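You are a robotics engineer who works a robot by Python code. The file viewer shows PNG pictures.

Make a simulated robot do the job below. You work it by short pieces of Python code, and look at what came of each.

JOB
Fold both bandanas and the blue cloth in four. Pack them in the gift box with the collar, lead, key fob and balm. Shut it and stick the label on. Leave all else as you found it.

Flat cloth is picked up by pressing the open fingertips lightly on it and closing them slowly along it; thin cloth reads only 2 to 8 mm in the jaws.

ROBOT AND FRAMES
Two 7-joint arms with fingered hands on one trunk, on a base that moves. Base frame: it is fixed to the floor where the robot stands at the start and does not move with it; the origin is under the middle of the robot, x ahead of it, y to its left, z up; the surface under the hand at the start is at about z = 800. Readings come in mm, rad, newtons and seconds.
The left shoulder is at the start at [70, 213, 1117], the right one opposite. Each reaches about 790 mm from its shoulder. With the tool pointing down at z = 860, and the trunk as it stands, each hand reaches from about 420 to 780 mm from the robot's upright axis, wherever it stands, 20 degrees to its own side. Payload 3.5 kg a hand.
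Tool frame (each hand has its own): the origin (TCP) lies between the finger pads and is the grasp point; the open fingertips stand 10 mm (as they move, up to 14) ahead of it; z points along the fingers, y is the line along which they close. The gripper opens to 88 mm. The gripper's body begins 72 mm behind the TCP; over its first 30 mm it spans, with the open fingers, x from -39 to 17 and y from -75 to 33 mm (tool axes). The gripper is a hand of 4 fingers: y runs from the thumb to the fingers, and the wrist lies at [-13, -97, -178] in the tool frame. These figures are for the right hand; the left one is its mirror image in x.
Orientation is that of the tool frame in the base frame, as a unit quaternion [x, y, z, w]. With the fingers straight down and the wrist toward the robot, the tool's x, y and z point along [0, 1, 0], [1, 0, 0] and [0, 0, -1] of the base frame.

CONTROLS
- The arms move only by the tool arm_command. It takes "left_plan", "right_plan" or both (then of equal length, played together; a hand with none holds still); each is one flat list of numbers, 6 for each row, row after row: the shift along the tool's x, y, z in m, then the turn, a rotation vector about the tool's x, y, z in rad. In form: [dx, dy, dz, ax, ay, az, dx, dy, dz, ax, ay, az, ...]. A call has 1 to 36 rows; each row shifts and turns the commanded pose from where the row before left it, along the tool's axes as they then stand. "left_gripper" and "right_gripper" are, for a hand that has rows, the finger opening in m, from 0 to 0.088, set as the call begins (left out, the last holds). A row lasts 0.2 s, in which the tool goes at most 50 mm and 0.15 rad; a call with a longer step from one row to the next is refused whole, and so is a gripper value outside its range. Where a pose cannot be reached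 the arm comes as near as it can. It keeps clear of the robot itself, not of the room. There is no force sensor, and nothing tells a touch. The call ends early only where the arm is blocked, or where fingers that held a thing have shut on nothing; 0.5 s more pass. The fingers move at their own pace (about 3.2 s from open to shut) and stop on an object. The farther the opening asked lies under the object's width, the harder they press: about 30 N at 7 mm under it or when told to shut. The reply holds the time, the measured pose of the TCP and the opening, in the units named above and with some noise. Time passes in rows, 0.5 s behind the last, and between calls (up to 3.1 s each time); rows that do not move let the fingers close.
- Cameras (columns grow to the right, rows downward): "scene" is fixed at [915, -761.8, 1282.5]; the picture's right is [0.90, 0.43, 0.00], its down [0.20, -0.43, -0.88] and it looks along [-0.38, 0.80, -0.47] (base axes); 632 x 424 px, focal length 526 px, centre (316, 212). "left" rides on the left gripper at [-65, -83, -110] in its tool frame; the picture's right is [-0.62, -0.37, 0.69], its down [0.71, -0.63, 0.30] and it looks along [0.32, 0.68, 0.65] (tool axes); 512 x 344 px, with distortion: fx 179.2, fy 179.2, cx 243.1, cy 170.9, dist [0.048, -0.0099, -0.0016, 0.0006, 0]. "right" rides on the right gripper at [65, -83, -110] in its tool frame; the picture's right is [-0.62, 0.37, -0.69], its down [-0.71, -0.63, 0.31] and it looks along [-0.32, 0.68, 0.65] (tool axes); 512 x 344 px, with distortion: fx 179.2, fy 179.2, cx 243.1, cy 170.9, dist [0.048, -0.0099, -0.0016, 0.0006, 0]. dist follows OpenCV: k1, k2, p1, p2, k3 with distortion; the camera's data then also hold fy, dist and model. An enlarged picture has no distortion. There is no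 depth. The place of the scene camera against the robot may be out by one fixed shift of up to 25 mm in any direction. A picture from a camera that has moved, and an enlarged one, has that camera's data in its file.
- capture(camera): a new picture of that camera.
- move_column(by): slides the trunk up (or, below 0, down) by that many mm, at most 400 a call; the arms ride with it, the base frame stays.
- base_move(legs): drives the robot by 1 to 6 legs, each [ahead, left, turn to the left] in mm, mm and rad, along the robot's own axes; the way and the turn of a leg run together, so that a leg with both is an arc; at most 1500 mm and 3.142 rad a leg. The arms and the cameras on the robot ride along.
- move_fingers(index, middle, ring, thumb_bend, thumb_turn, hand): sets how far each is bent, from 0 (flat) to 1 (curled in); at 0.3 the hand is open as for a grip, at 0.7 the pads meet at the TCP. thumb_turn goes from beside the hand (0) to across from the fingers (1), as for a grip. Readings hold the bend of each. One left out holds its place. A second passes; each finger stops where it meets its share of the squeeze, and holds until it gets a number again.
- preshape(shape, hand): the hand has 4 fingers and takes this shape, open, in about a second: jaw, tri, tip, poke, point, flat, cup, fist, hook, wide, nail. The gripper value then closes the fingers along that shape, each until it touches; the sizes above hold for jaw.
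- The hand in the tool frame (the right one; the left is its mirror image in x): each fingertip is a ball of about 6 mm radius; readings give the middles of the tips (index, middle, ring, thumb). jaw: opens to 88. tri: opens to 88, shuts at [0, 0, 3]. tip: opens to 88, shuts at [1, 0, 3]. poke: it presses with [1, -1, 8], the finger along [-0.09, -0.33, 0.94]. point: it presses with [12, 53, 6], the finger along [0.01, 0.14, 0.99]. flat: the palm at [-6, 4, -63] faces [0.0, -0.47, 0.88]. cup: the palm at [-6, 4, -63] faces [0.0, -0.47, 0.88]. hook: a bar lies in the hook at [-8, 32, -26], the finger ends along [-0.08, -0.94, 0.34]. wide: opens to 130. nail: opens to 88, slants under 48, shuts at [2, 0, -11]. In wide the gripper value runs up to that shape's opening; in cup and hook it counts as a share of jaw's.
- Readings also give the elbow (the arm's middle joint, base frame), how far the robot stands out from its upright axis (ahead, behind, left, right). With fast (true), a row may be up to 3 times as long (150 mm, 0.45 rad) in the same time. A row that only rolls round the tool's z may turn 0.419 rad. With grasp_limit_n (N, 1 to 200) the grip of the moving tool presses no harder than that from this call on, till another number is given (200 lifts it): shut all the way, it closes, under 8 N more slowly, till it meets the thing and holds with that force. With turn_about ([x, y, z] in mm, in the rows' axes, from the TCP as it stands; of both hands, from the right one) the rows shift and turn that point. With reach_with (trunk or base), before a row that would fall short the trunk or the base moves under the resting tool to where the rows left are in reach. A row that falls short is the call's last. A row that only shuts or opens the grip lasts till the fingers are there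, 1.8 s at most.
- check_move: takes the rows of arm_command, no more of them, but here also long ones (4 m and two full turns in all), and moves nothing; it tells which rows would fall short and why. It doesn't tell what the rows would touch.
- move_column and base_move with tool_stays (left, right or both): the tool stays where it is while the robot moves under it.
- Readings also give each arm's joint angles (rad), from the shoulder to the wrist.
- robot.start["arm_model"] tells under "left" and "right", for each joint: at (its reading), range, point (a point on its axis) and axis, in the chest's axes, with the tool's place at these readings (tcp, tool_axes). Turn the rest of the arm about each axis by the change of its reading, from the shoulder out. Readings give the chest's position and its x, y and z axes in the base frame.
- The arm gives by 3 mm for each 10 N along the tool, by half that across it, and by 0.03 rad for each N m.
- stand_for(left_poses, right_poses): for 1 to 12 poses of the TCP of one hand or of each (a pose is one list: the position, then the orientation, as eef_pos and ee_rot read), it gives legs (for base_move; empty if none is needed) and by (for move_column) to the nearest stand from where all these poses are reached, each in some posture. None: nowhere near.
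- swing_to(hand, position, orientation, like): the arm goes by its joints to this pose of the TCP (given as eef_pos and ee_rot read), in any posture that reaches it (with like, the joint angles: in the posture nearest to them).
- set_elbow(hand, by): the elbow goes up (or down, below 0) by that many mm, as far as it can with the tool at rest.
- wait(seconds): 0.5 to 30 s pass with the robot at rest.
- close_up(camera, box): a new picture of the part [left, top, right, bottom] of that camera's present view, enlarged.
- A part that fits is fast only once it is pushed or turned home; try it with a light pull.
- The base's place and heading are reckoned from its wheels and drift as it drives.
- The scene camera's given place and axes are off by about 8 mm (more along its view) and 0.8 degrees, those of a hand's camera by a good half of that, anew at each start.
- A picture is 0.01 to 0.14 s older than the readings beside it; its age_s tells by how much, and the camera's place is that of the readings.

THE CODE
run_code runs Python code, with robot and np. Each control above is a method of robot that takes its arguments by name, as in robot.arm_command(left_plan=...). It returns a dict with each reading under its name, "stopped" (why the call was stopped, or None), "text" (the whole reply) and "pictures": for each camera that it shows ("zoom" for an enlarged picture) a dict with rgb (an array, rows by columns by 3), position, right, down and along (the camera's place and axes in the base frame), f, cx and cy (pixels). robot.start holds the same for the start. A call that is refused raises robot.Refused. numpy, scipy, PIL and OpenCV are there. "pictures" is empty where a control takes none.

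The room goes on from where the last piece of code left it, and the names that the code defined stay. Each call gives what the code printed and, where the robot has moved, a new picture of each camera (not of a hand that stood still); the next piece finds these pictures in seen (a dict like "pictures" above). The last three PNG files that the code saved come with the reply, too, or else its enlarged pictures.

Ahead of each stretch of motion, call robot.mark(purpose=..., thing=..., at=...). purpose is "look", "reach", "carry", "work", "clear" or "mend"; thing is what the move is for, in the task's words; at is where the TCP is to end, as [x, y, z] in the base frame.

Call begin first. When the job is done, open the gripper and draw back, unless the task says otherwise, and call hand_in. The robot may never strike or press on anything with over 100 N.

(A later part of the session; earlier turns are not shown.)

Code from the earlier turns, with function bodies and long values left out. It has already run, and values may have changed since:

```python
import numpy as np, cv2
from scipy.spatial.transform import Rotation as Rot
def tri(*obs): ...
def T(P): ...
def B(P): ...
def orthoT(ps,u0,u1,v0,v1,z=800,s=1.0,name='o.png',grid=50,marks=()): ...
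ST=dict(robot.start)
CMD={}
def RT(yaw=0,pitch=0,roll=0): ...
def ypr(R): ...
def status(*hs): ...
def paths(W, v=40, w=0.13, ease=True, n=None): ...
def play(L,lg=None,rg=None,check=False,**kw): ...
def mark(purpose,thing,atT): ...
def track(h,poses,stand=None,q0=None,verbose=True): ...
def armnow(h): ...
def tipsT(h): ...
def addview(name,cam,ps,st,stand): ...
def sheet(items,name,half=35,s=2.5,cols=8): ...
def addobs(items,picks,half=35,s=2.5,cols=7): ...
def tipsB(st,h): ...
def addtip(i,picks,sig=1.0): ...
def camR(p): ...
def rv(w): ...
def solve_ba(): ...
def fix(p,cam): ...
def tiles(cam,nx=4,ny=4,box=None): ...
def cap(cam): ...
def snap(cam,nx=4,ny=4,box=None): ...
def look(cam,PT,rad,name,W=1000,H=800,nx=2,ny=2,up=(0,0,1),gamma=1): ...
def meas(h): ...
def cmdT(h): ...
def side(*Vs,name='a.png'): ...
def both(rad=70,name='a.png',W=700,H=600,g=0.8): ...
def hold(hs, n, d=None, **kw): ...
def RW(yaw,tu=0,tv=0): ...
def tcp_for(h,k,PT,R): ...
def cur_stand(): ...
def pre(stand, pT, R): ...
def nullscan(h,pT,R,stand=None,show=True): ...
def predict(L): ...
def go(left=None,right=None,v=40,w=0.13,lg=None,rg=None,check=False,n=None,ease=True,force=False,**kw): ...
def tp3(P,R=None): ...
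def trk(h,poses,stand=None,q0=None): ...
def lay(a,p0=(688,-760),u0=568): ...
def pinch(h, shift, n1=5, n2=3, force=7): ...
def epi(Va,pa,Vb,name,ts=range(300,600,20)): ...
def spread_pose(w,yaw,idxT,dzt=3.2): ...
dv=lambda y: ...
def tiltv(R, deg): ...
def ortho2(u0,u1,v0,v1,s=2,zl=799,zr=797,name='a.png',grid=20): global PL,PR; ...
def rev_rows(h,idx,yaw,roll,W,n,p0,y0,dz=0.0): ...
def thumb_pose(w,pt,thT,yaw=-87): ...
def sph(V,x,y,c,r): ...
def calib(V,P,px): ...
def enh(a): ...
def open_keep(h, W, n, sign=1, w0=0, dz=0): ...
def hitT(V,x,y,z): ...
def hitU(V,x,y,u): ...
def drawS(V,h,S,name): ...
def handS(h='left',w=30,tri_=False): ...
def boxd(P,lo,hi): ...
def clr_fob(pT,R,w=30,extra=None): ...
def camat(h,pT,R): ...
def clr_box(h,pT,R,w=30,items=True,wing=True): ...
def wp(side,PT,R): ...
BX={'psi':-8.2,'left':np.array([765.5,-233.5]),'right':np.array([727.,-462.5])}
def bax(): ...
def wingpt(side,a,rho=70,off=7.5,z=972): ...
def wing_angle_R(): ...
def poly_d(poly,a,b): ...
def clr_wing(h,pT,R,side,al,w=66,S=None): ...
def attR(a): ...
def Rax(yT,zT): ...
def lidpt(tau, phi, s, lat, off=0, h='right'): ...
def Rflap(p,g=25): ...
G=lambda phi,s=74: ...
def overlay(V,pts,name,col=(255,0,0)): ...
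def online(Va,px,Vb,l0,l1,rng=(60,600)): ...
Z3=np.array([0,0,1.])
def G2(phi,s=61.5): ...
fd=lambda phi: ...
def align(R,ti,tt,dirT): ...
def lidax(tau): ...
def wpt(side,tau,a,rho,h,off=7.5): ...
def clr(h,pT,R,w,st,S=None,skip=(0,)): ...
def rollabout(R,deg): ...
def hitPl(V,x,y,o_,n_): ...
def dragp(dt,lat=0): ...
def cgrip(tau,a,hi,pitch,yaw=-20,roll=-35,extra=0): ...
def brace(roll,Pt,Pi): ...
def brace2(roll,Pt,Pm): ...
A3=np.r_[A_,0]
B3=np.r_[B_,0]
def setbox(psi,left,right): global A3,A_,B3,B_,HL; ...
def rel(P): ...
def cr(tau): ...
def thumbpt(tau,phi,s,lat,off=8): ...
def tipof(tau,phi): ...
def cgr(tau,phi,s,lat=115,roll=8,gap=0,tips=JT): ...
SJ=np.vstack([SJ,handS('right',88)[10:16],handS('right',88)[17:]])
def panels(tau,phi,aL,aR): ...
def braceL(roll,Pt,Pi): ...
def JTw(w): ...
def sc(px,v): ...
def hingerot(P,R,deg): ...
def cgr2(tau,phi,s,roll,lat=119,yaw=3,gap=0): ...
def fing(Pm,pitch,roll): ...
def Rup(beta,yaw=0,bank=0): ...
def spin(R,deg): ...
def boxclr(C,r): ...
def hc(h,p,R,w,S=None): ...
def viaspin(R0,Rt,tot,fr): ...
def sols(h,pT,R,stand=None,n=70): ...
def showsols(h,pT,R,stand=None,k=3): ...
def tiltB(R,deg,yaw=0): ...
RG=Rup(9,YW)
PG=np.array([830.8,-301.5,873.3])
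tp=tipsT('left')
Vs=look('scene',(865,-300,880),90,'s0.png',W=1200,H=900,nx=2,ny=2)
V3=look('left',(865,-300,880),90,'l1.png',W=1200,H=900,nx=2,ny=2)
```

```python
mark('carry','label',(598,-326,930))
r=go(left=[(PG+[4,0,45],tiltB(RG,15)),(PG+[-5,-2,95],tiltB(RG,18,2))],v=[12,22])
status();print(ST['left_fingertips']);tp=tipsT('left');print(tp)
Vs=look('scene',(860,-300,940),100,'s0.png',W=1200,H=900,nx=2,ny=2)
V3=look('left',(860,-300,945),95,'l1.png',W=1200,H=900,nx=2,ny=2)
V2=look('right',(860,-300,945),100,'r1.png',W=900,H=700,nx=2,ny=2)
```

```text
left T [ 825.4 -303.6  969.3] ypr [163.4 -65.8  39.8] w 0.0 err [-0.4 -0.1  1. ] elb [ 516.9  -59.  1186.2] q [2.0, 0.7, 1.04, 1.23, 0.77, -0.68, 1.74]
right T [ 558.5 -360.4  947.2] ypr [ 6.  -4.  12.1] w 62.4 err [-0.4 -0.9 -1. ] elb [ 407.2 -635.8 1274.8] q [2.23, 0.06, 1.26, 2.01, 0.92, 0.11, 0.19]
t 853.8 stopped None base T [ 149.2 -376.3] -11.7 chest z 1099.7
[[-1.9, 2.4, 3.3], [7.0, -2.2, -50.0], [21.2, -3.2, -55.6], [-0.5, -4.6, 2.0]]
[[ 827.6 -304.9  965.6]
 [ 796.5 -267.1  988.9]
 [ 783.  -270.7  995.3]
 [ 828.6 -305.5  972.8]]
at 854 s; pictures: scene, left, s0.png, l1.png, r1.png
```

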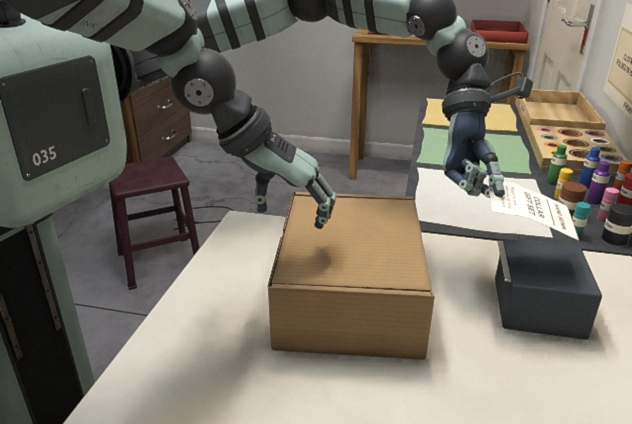

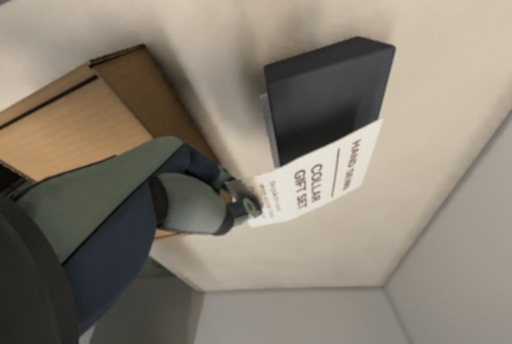

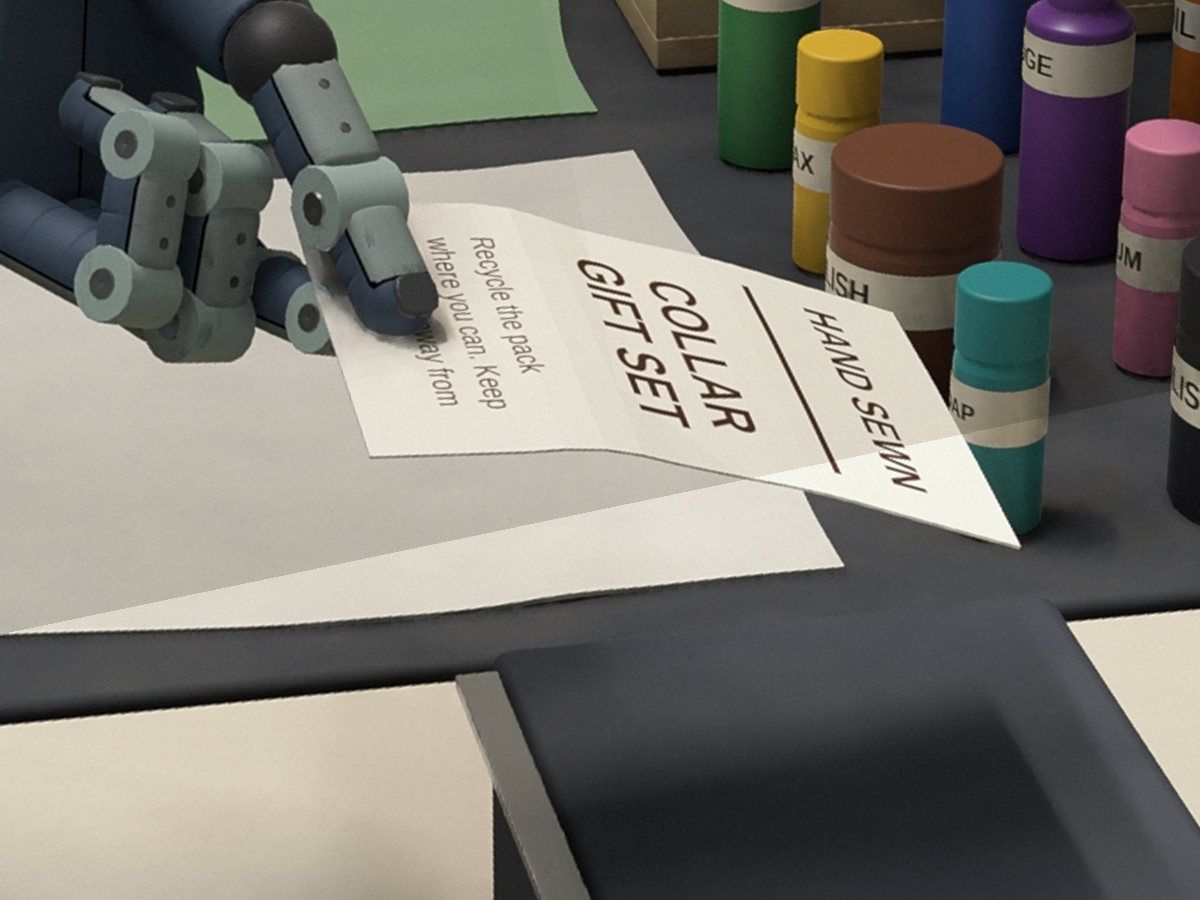

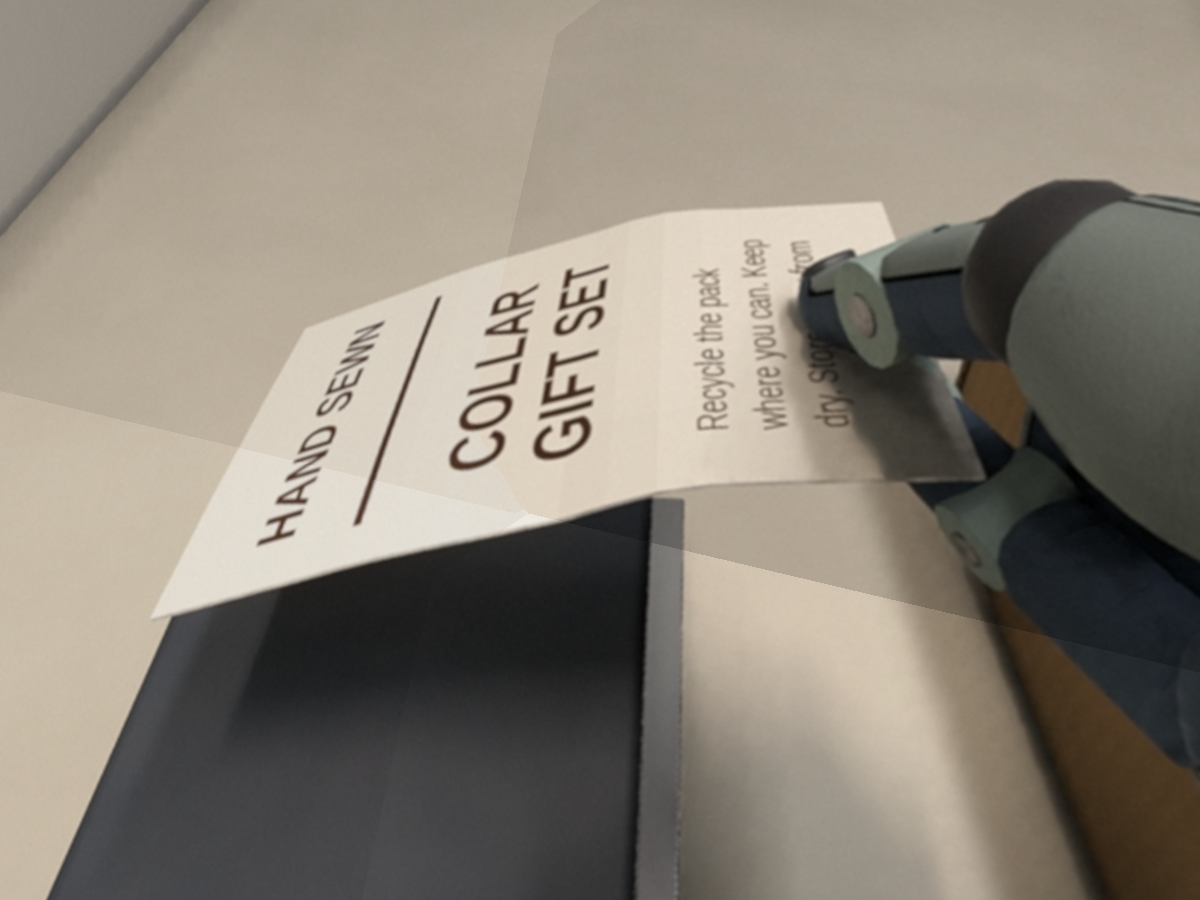

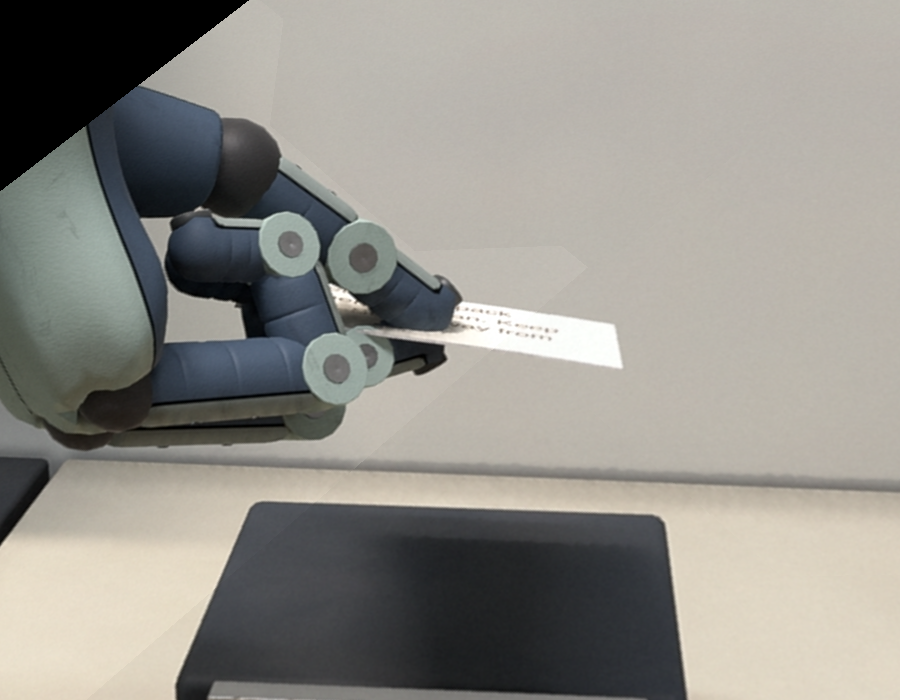

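```python
LC={}
for nm,l,s in [('farL',(151,617),(893,313)),('farR',(305,328),(1020,547)),('nearR',(881,202),(371,457)),('kinkR',(660,214),(605,450)),('kinkL',(690,487),(505,206))]:
    X,res=tri((V3,*l),(Vs,*s));LC[nm]=T(X);print(nm,T(X).round(1),res)
print('len',np.linalg.norm(LC['farR']-LC['kinkR'])+np.linalg.norm(LC['kinkR']-LC['nearR']),'wid',np.linalg.norm(LC['farL']-LC['farR']))
w_=LC['farL']-LC['farR'];print('far edge yaw',np.degrees(np.arctan2(-w_[0],w_[1])),'roll',np.degrees(np.arctan2(w_[2],np.hypot(*w_[:2]))))
ps=snap('scene',3,3,(250,170,450,310))
orthoT(ps,500,780,-480,-170,898,3,'s2.png',20)
```

```text
farL [ 919.6 -264.9  943.6] [0.1, 0.1]
farR [ 921.1 -338.9  935.1] [0.4, 0.4]
nearR [ 814.9 -343.7  964.8] [0.3, 0.3]
kinkR [ 852.3 -342.3  961.6] [0.2, 0.2]
kinkL [ 848.5 -269.   971.9] [1.4, 1.4]
len 111.38301881580264 wid 74.43621430459775
far edge yaw 1.167784875578779 roll 6.557007413508973
at 854 s; pictures: s2.png
```

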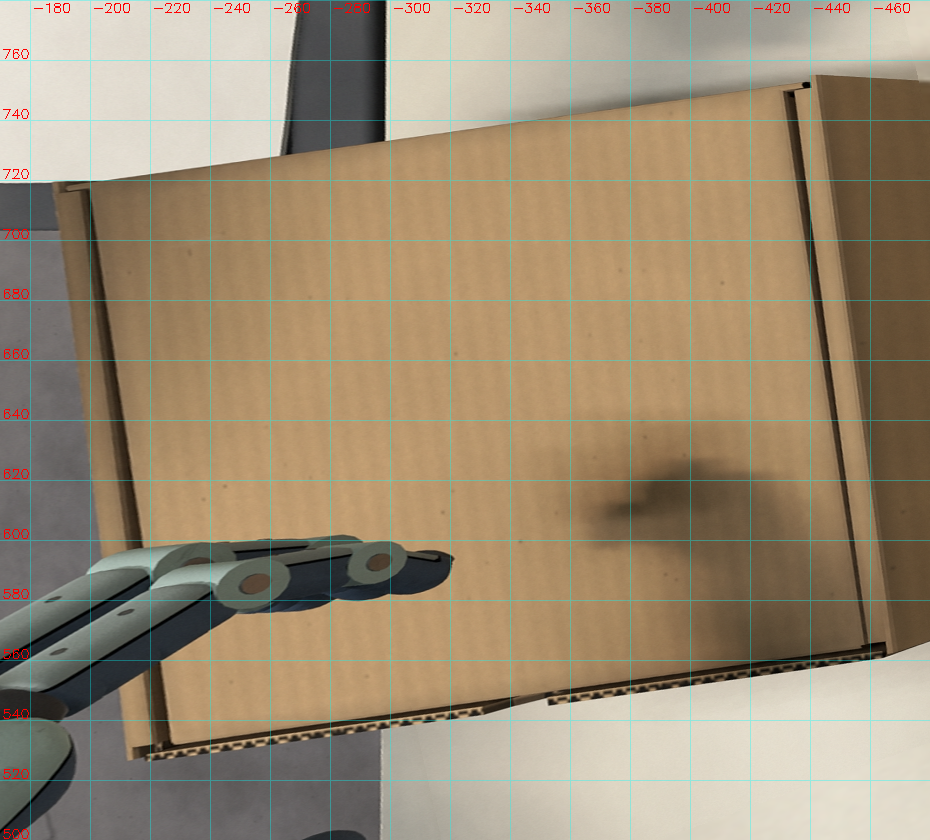

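```python
setbox(7.7,(719.,-202.),(750.,-430.));HR=np.r_[BX['right'],898.]
LIDC=np.array([641.5,-329,898.5])
pl,Rl=meas('left') if False else (None,None)
pm=T(np.array(ST['left_eef_pos']));Rm=Rot.from_quat(ST['left_ee_rot']).as_matrix()
LT={k:Rm.T@B(v-pm) for k,v in LC.items()};LT['far']=(LT['farL']+LT['farR'])/2
def Rplace(tilt,rollc):
    Q=Rot.from_rotvec(B(B3)*np.radians(tilt))*Rot.from_rotvec(-B(A3)*np.radians(rollc))*Rot.from_rotvec(Z3*np.radians(6.0))
    return Q.as_matrix()@Rm
FAR=LIDC+55*A3
for tilt,rollc in [(0,0),(2,3),(5,5)]:
    R=Rplace(tilt,rollc);p=FAR-T(R@LT['far']);print(tilt,rollc,p,{k:(p+T(R@v)).round(1).tolist() for k,v in LT.items() if k!='far'},hc('left',p,R,2));showsols('left',p,R,k=1)
RP=Rplace(2,3);PLp=FAR-T(RP@LT['far'])
tvR=np.array([[4.6,36.5,3.3],[-8.7,38.5,3.1],[-23.2,38,0.7],[-0.3,-37.8,1.9]])
RD=RT(53,-8,4)
def dab(a,b,z): return (tcp_for('right',tvR[1],LIDC*[1,1,0]+[-5,0,0]+a*A3+b*B3+[0,0,z],RD),RD)
print((dab(38,0,902)[0]+T(tvR@RD.T)).round(1))
SJ64=SJ.copy();SJ64[:,1]-=np.where(np.abs(SJ[:,1])>45,np.sign(SJ[:,1])*12,0)*(SJ[:,2]>-45)
def hh(pL,RL_,pR_,RR_):
    a=handS('left',2);b=SJ64;Ca=T(B(pL)+a[:,:3]@RL_.T);Cb=T(B(pR_)+b[:,:3]@RR_.T)
    D=np.linalg.norm(Ca[:,None]-Cb[None],axis=2)-a[:,3][:,None]-b[:,3][None];return round(D.min()),np.unravel_index(D.argmin(),D.shape)
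print(hh(PLp,RP,*dab(38,0,902)),hh(PLp+[0,0,12],RP,*dab(38,-60,950)))
trk('right',[dab(38,-60,950),dab(38,0,902),dab(-38,18,902),dab(-38,-18,902)])
Wl=[((730,-318,975),Rot.from_rotvec(Rot.from_matrix(RP@Rm.T).as_rotvec()*.5).as_matrix()@Rm),(PLp+[8,0,24],RP),(PLp+[0,0,12],RP),(PLp+[0,0,-4],RP)]
trk('left',Wl);go(left=Wl,check=True)
```

```text
0 0 [ 600.  -334.   927.9] {'farL': [691.4, -284.9, 902.8], 'farR': [700.6, -358.3, 894.2], 'nearR': [595.5, -374.2, 924.0], 'kinkR': [632.6, -368.9, 920.8], 'kinkL': [621.2, -296.4, 931.0]} ((3, 2), (240, 16))
    m 0.15 q 1.18 1.05 2.24 2.36 1.31 0.06 2.26 elb [ 469.   29. 1053.] j5 [ 518. -173. 1134.]
2 3 [ 600.9 -332.3  931.1] {'farL': [691.4, -284.8, 900.8], 'farR': [700.6, -358.5, 896.2], 'nearR': [596.3, -372.7, 929.6], 'kinkR': [633.3, -367.6, 925.1], 'kinkL': [622.1, -294.6, 931.6]} ((5, 2), (240, 16))
    m 0.17 q 1.10 1.08 2.32 2.35 1.27 0.02 2.23 elb [ 460.   37. 1045.] j5 [ 521. -161. 1130.]
5 5 [ 602.6 -331.1  936. ] {'farL': [691.4, -284.7, 899.5], 'farR': [700.6, -358.6, 897.5], 'nearR': [598.1, -371.5, 936.4], 'kinkR': [634.8, -366.5, 929.9], 'kinkL': [623.6, -293.3, 933.9]} ((10, 2), (240, 16))
    m 0.20 q 1.10 1.11 2.32 2.32 1.23 -0.04 2.22 elb [ 455.   42. 1047.] j5 [ 527. -152. 1131.]
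[[ 662.4 -317.4  903. ]
 [ 674.2 -323.9  902. ]
 [ 685.7 -333.   903.4]
 [ 622.2 -379.1  914.4]]
(34, (np.int64(16), np.int64(23))) (66, (np.int64(16), np.int64(0)))
   r [ 653. -408.  959.] [53. -8.  4.] OK q 2.14 0.10 1.05 1.44 0.60 -0.50 -1.05 elb [ 423. -651. 1247.] j5 [ 580. -500. 1196.] {'shelf': 207} cam [ 567. -427. 1084.]
   r [ 645. -349.  911.] [53. -8.  4.] OK q 2.04 -0.05 1.06 1.40 0.58 -0.38 -0.98 elb [ 443. -610. 1220.] j5 [ 579. -446. 1152.] {'shelf': 217} cam [ 559. -367. 1036.]
   r [ 567. -341.  911.] [53. -8.  4.] OK q 2.11 0.04 1.14 1.76 0.61 -0.18 -0.81 elb [ 430. -633. 1241.] j5 [ 514. -444. 1158.] {'shelf': 225} cam [ 481. -360. 1036.]
   r [ 572. -377.  911.] [53. -8.  4.] OK q 2.11 0.14 1.11 1.81 0.60 -0.19 -0.87 elb [ 424. -663. 1242.] j5 [ 518. -478. 1158.] {'shelf': 206} cam [ 486. -395. 1036.]
   l [ 730 -318  975] [-190.  -65.   44.] OK q 2.07 0.95 1.15 1.77 0.81 -0.40 1.99 elb [ 480.    6. 1180.] j5 [ 629. -161. 1174.] {'shelf': 656} cam [ 755. -197. 1065.]
   l [ 609. -332.  955.] [-183.  -65.   48.] OK q 2.10 1.15 1.18 2.33 0.81 -0.10 2.31 elb [ 444.   48. 1162.] j5 [ 520. -162. 1152.] {'shelf': 618} cam [ 628. -208. 1041.]
   l [ 601. -332.  943.] [-183.  -65.   48.] OK q 2.07 1.16 1.17 2.37 0.79 -0.06 2.30 elb [ 444.   49. 1157.] j5 [ 516. -162. 1141.] {'shelf': 616} cam [ 620. -208. 1029.]
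   l [ 601. -332.  927.] [-183.  -65.   48.] OK q 2.03 1.15 1.14 2.36 0.76 -0.01 2.27 elb [ 447.   49. 1151.] j5 [ 519. -161. 1126.] {'shelf': 616} cam [ 620. -208. 1013.]
left {'shelf': 615} ik miss 0
8 rows: every row is in reach
at 854 s; pictures: scene
```

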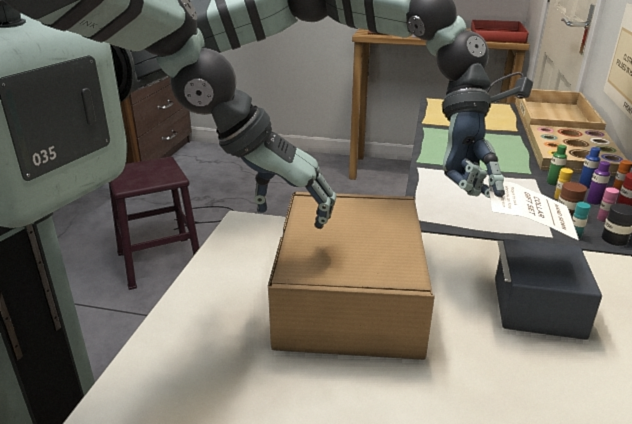

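```python
RP=Rplace(5,5);PLp=FAR-T(RP@LT['far'])
Rh=Rot.from_rotvec(Rot.from_matrix(RP@Rm.T).as_rotvec()*.5).as_matrix()@Rm
Wl=[((740,-316,978),Rh),(PLp+[25,2,28],RP),(PLp+[0,0,12],RP)]
Wr=[((590,-415,962),RT(28,-6,9)),dab(38,-85,950),dab(38,-80,945)]
Ll=paths({'left':Wl},v=[34,34,16])['left'];Lr=paths({'right':[Wr[0],Wr[2]]},v=40,w=0.14)['right'];print(len(Ll),len(Lr))
n=max(len(Ll),len(Lr));Lr+=[Lr[-1]]*(n-len(Lr));Ll+=[Ll[-1]]*(n-len(Ll))
for (a,Ra),(b,Rb__) in zip(Ll,Lr):
    C=T(b+SJ64[:,:3]@Rb__.T);lab=np.array([T(a+Ra@LT[k]) for k in ('farR','kinkR','nearR')])
    print(hh(T(a),Ra,T(b),Rb__)[0],round((np.linalg.norm(C[:,None]-lab[None],axis=2)-SJ64[:,3:4]).min()),round(lab[:,2].min()),end=' | ')
mark('carry','label',PLp)
r=play({'left':Ll,'right':Lr})
status()
Vs=look('scene',(645,-330,915),110,'s0.png',W=1200,H=900,nx=2,ny=2)
V3=look('left',(650,-328,915),95,'l1.png',W=1200,H=900,nx=2,ny=2)
V2=look('right',(650,-328,915),100,'r1.png',W=1000,H=800,nx=2,ny=2)
```

```text
9 8
157 191 938 | 130 154 941 | 104 116 942 | 81 75 940 | 61 33 935 | 52 24 929 | 63 26 923 | 76 39 914 | 79 43 910 | left T [ 602.9 -331.4  948.9] ypr [-178.8  -62.2   53. ] w 0.0 err [ 0.3 -0.4  0.9] elb [ 436.1   53.1 1153. ] q [2.05, 1.19, 1.2, 2.35, 0.79, -0.12, 2.31]
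right T [ 655.  -428.5  952.7] ypr [53.  -8.   3.9] w 62.4 err [-0.5 -0.3 -1.3] elb [ 420.2 -665.8 1247. ] q [2.14, 0.14, 1.02, 1.46, 0.58, -0.5, -1.07]
t 856.1 stopped None base T [ 149.2 -376.3] -11.7 chest z 1100.1
at 856 s; pictures: scene, right, left, s0.png, l1.png, r1.png
```

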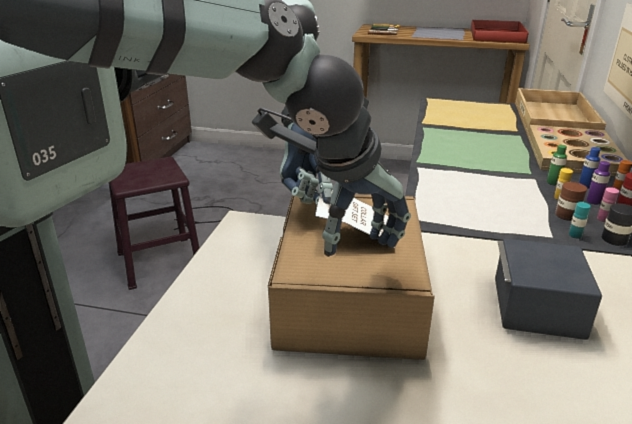

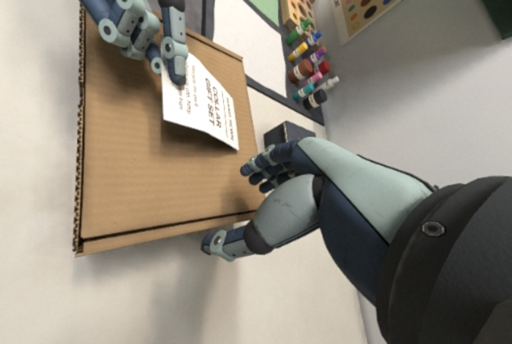

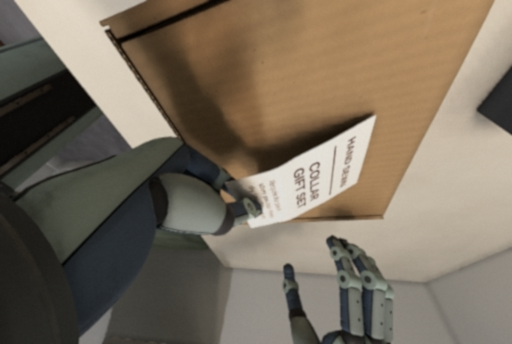

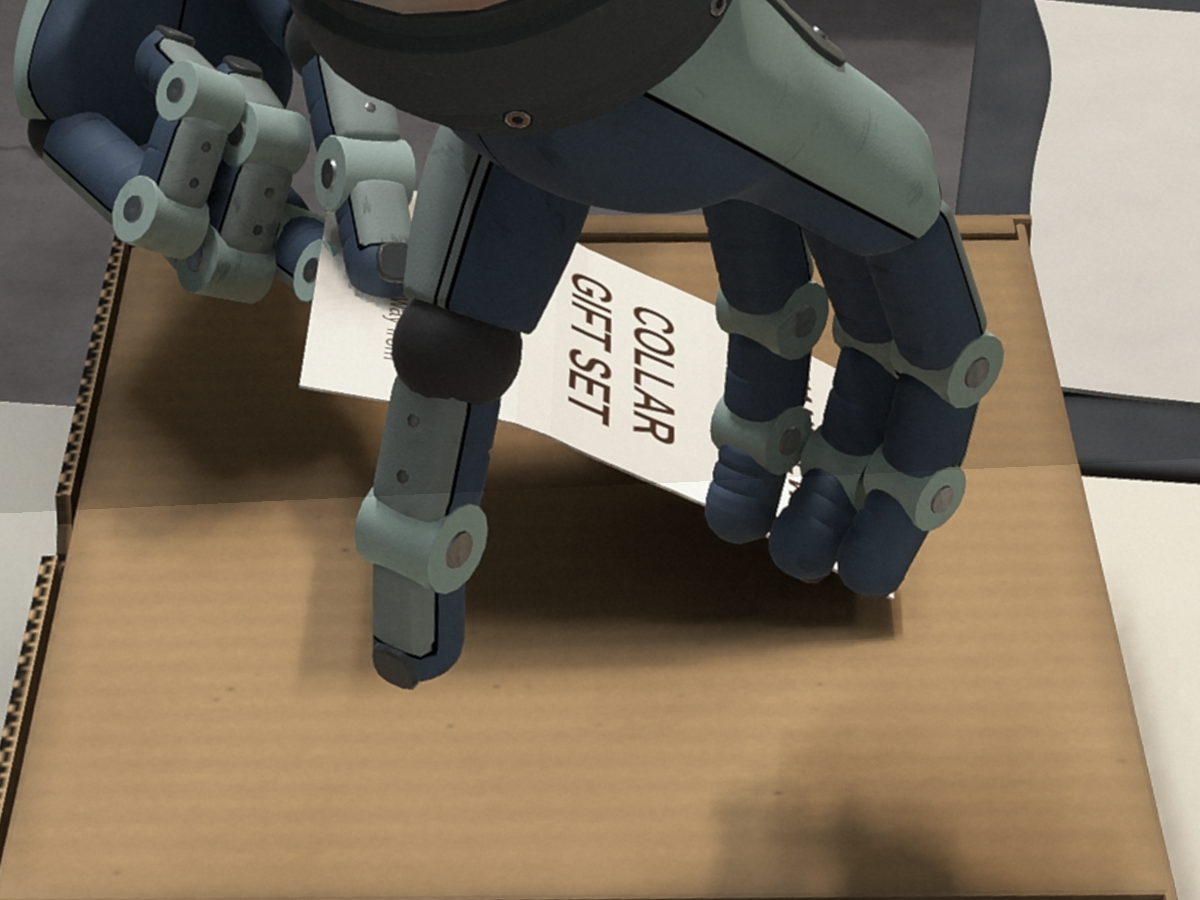

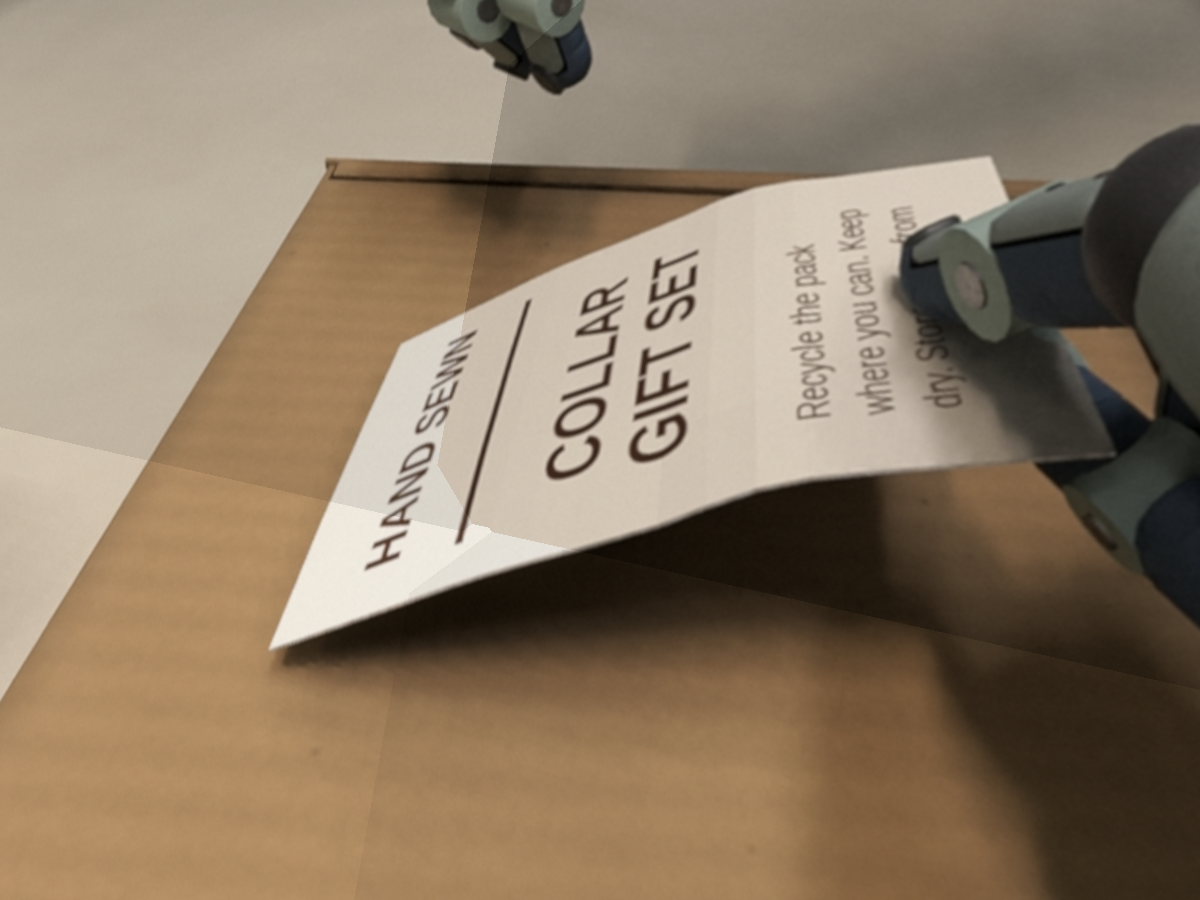

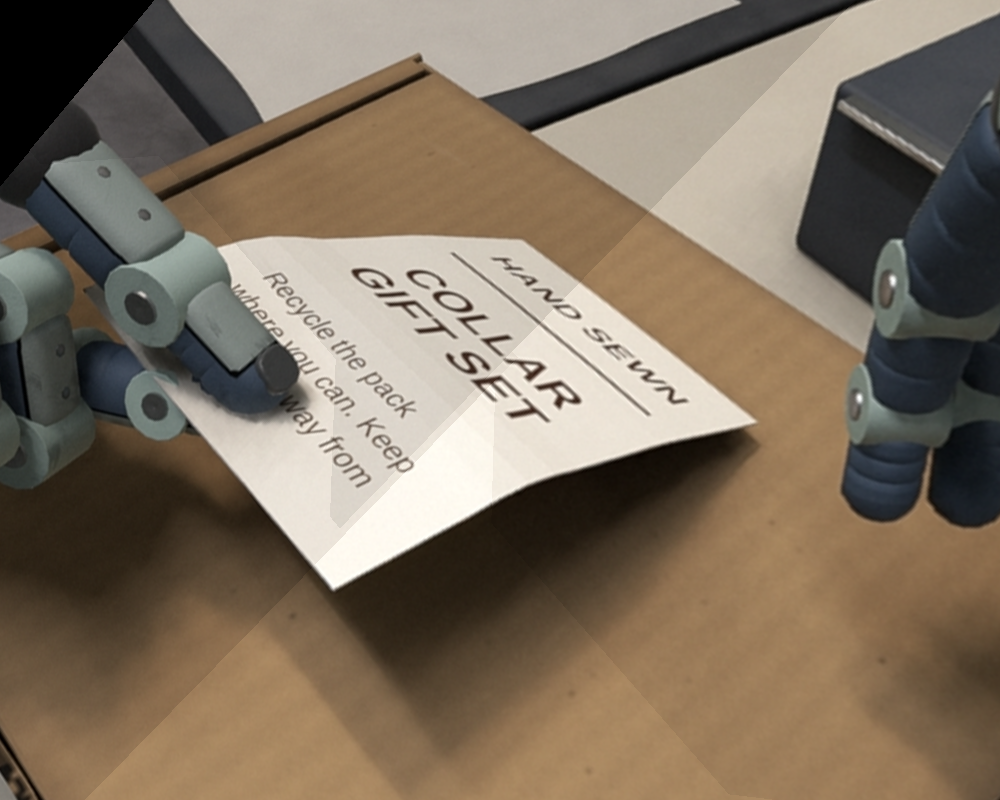

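```python
pm2=T(np.array(ST['left_eef_pos']));Rm2=Rot.from_quat(ST['left_ee_rot']).as_matrix()
print({k:(pm2+T(Rm2@v)).round(1).tolist() for k,v in LT.items()})
fl,fr=hitT(V3,270,650,912.3),hitT(V3,399,343,910.5);print('left cam far',fl.round(1),fr.round(1),np.degrees(np.arctan2(fr[0]-fl[0],fl[1]-fr[1])).round(1))
a,b=hitT(V3,0,703,900),hitT(V3,329,176,900);print('back edge',a.round(1),b.round(1),np.degrees(np.arctan2(b[0]-a[0],a[1]-b[1])).round(1))
for nm,l,r_ in [('farL',(270,650),(523,240)),('farR',(399,343),(757,422)),('nearR',(990,157),(333,590))]:
    X,res=tri((V3,*l),(V2,*r_));print(nm,T(X).round(1),res)
fl2,fr2=hitT(V2,523,240,909.5),hitT(V2,757,422,907.7);print('right cam far',fl2.round(1),fr2.round(1))
a,b=hitT(V2,432,72,897),hitT(V2,860,347,897);print('right cam back edge',a.round(1),b.round(1),np.degrees(np.arctan2(b[0]-a[0],a[1]-b[1])).round(1))
```

```text
{'farL': [690.3, -286.0, 912.3], 'farR': [699.0, -359.9, 910.2], 'nearR': [596.3, -372.4, 948.6], 'kinkR': [633.1, -367.6, 942.3], 'kinkL': [622.2, -294.4, 946.4], 'far': [694.7, -322.9, 911.2]}
left cam far [ 685.  -282.3  912.3] [ 694.1 -354.2  910.5] 7.2
back edge [ 724.9 -273.7  900. ] [ 744.  -432.6  900. ] 6.8
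farL [ 686.2 -284.1  909.2] [0.5, 0.5]
farR [ 694.8 -356.8  908. ] [0.7, 0.7]
nearR [ 595.6 -370.2  950.1] [0.9, 0.9]
right cam far [ 685.3 -284.7  909.5] [ 694.2 -356.8  907.7]
right cam back edge [ 714.9 -193.1  897. ] [ 737.4 -347.2  897. ] 8.3
at 856 s; pictures: none, as the robot has not moved
```

```python
pl=T(CMD['left'][0]);PLd=pl+1.5*A3+[0,0,-16]
mark('work','label (stick it on the lid)',dab(37,0,900)[0])
Ll=paths({'left':[(PLd,RP)]},v=7)['left']
Lr=paths({'right':[dab(37,-25,936),dab(37,0,918),dab(37,0,899.5)]},v=[22,16,6])['right'];print(len(Ll),len(Lr))
Ll+=[Ll[-1]]*(len(Lr)+1-len(Ll));Lr+=Lr[-1:]
r=play({'left':Ll,'right':Lr})
status();print(tipsT('right'))
V3=look('left',(650,-328,905),95,'l1.png',W=1200,H=900,nx=2,ny=2)
V2=look('right',(640,-328,905),110,'r1.png',W=1200,H=900,nx=2,ny=2)
Vs=look('scene',(640,-360,890),150,'s0.png',W=1200,H=900,nx=2,ny=2)
```

```text
4 9
left T [ 603.9 -330.5  932.5] ypr [-178.8  -62.2   53. ] w 0.0 err [-0.2  0.3  0.5] elb [ 439.    52.5 1147. ] q [2.01, 1.19, 1.17, 2.34, 0.75, -0.08, 2.26]
right T [ 643.7 -348.5  910.4] ypr [53.  -7.5  4. ] w 61.6 err [-0.1  0.5  1.9] elb [ 442.3 -613.2 1220. ] q [2.04, -0.05, 1.07, 1.4, 0.58, -0.37, -0.98]
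t 858.3 stopped None base T [ 149.2 -376.3] -11.7 chest z 1099.9
[[ 662.  -315.6  902.7]
 [ 672.3 -324.2  901.4]
 [ 685.2 -332.3  902.8]
 [ 620.3 -378.6  913.4]]
at 858 s; pictures: scene, right, left, l1.png, r1.png, s0.png
```

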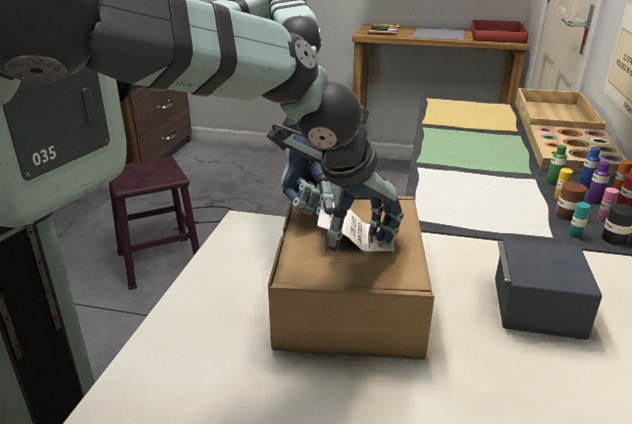

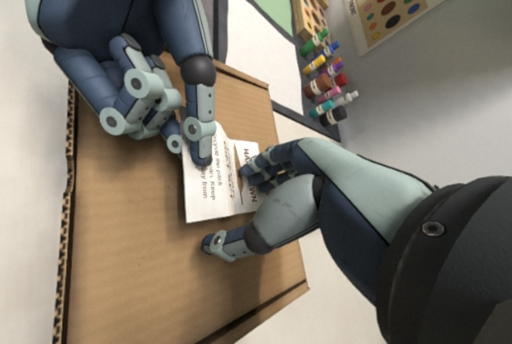

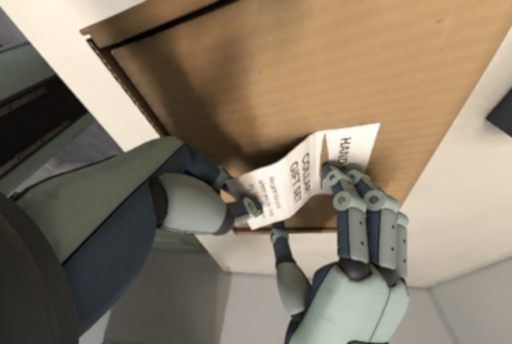

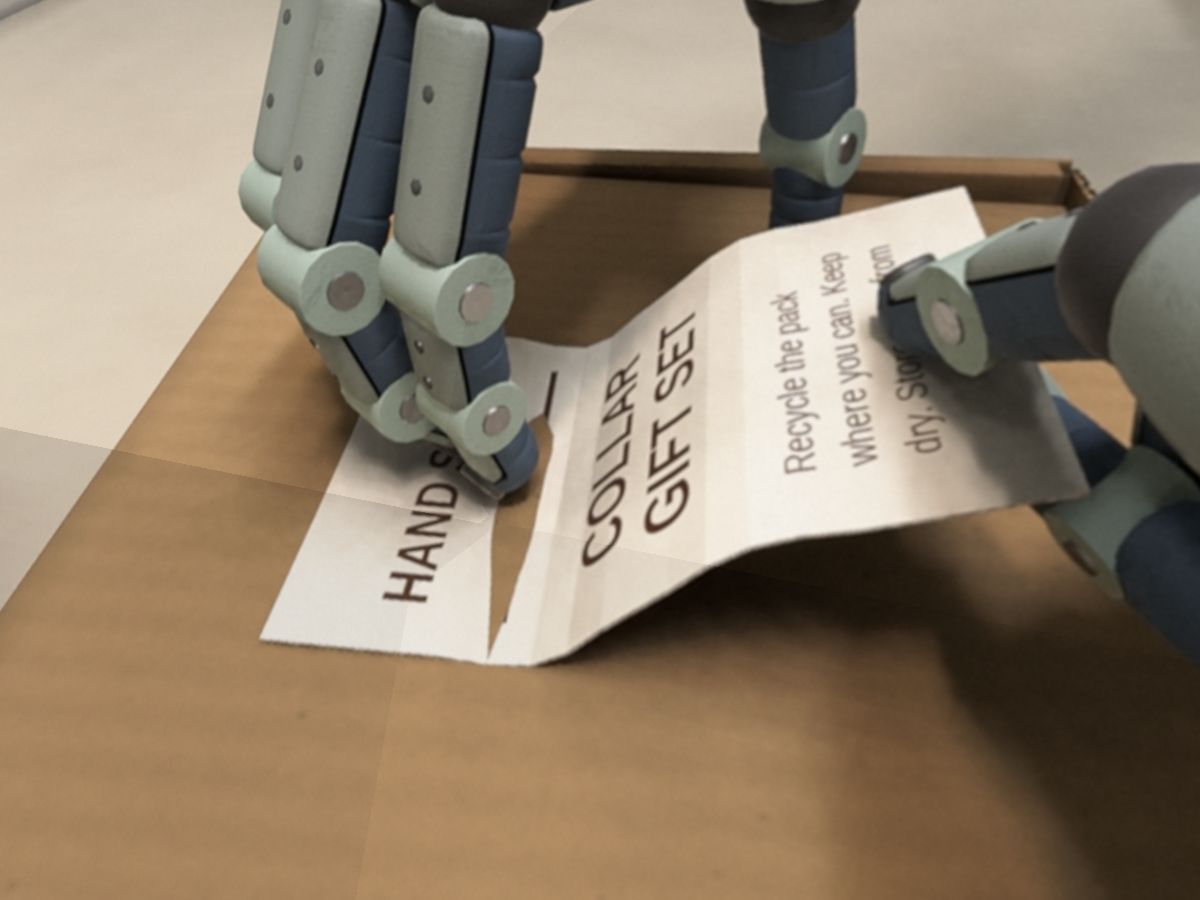

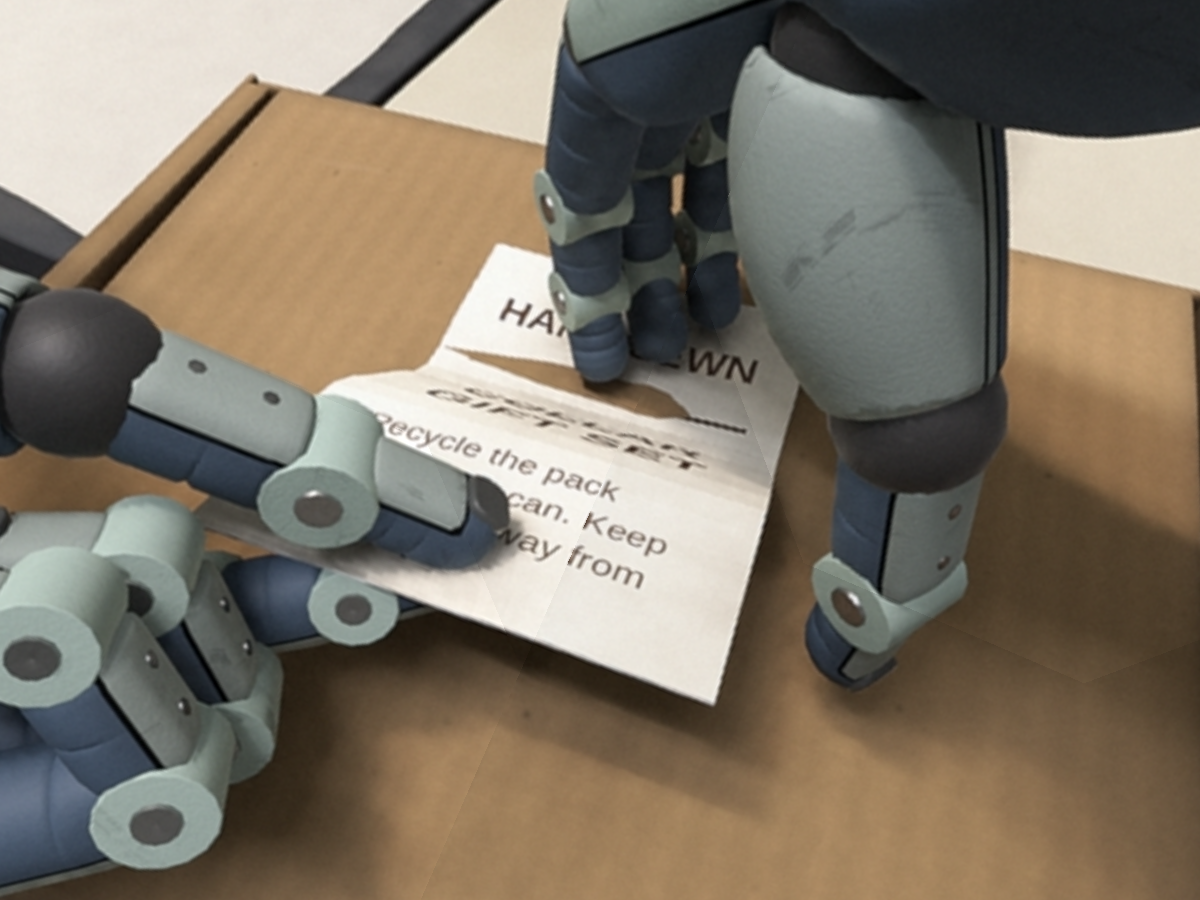

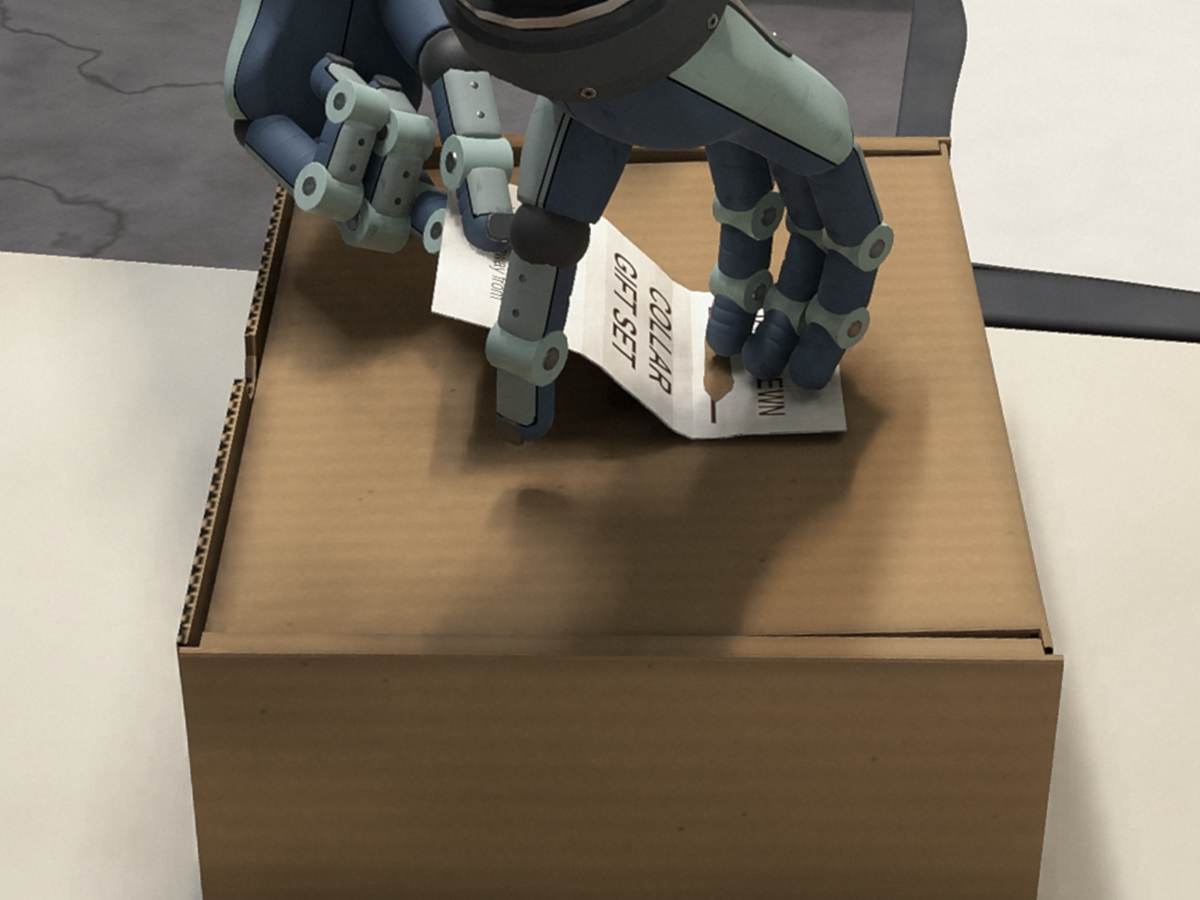

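```python
pl=T(CMD['left'][0])
Wl=[(pl-4*A3+4*B3+[0,0,0.5],RP),(pl-25*A3+24*B3+[0,0,4],RP),(pl-22*A3+110*B3+[0,0,45],RP),(np.array([600,-150,1000.]),RP)]
trk('left',Wl);print([hc('left',p,R,16)[0] for p,R in Wl])
L=paths({'left':Wl},v=[4,16,36,36]);print(len(L['left']));play(L,check=True)
```

```text
l [ 600. -327.  933.] [-178.  -62.   53.] OK q 2.01 1.20 1.17 2.34 0.76 -0.09 2.26 elb [ 438.   57. 1145.] j5 [ 521. -149. 1127.] {'shelf': 624} cam [ 623. -200. 1012.]
   l [ 576. -310.  936.] [-178.  -62.   53.] OK q 2.05 1.30 1.18 2.44 0.80 -0.10 2.27 elb [ 414.   75. 1137.] j5 [ 497. -133. 1130.] {'shelf': 627} cam [ 599. -183. 1016.]
   l [ 568. -225.  977.] [-178.  -62.   53.] OK q 2.23 1.62 1.29 2.41 1.12 -0.43 2.09 elb [ 338.  110. 1101.] j5 [ 468.  -59. 1169.] {'shelf': 647} cam [ 591.  -97. 1057.]
   l [ 600. -150. 1000.] [-178.  -62.   53.] OK q 2.27 1.65 1.36 2.12 1.36 -0.59 1.76 elb [ 330.  112. 1097.] j5 [ 497.    1. 1196.] {'shelf': 657} cam [ 623.  -22. 1080.]
[(6, 2), (10, 2), (54, 2), (95, 0)]
10
10 rows: every row is in reach
at 858 s; pictures: scene
```

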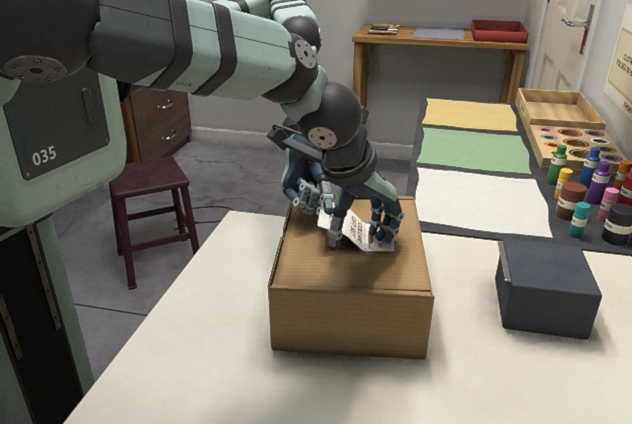

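```python
mark('clear','label',Wl[-1][0])
r=play({'left':[CMD['left']]*2+L['left']},lg=20)
status();print(tipsT('right'))
V3=look('left',(640,-328,905),120,'l1.png',W=1200,H=900,nx=2,ny=2)
V2=look('right',(630,-328,905),110,'r1.png',W=1200,H=900,nx=2,ny=2)
Vs=look('scene',(640,-360,890),150,'s0.png',W=1200,H=900,nx=2,ny=2)
```

```text
left T [ 600.  -151.1 1001. ] ypr [-178.7  -61.9   52.9] w 20.0 err [-0.  -1.1  1. ] elb [ 328.8  108.8 1097. ] q [2.3, 1.66, 1.33, 2.13, 1.38, -0.59, 1.76]
right T [ 643.4 -348.9  910.5] ypr [53.  -7.5  4. ] w 62.0 err [-0.4  0.1  2. ] elb [ 442.5 -613.3 1219. ] q [2.04, -0.05, 1.06, 1.4, 0.58, -0.37, -0.98]
t 862.8 stopped None base T [ 149.2 -376.3] -11.7 chest z 1099.8
[[ 661.7 -316.   902.8]
 [ 672.9 -324.9  901.9]
 [ 684.9 -332.7  902.9]
 [ 620.  -379.   913.5]]
at 863 s; pictures: scene, left, l1.png, r1.png, s0.png
```

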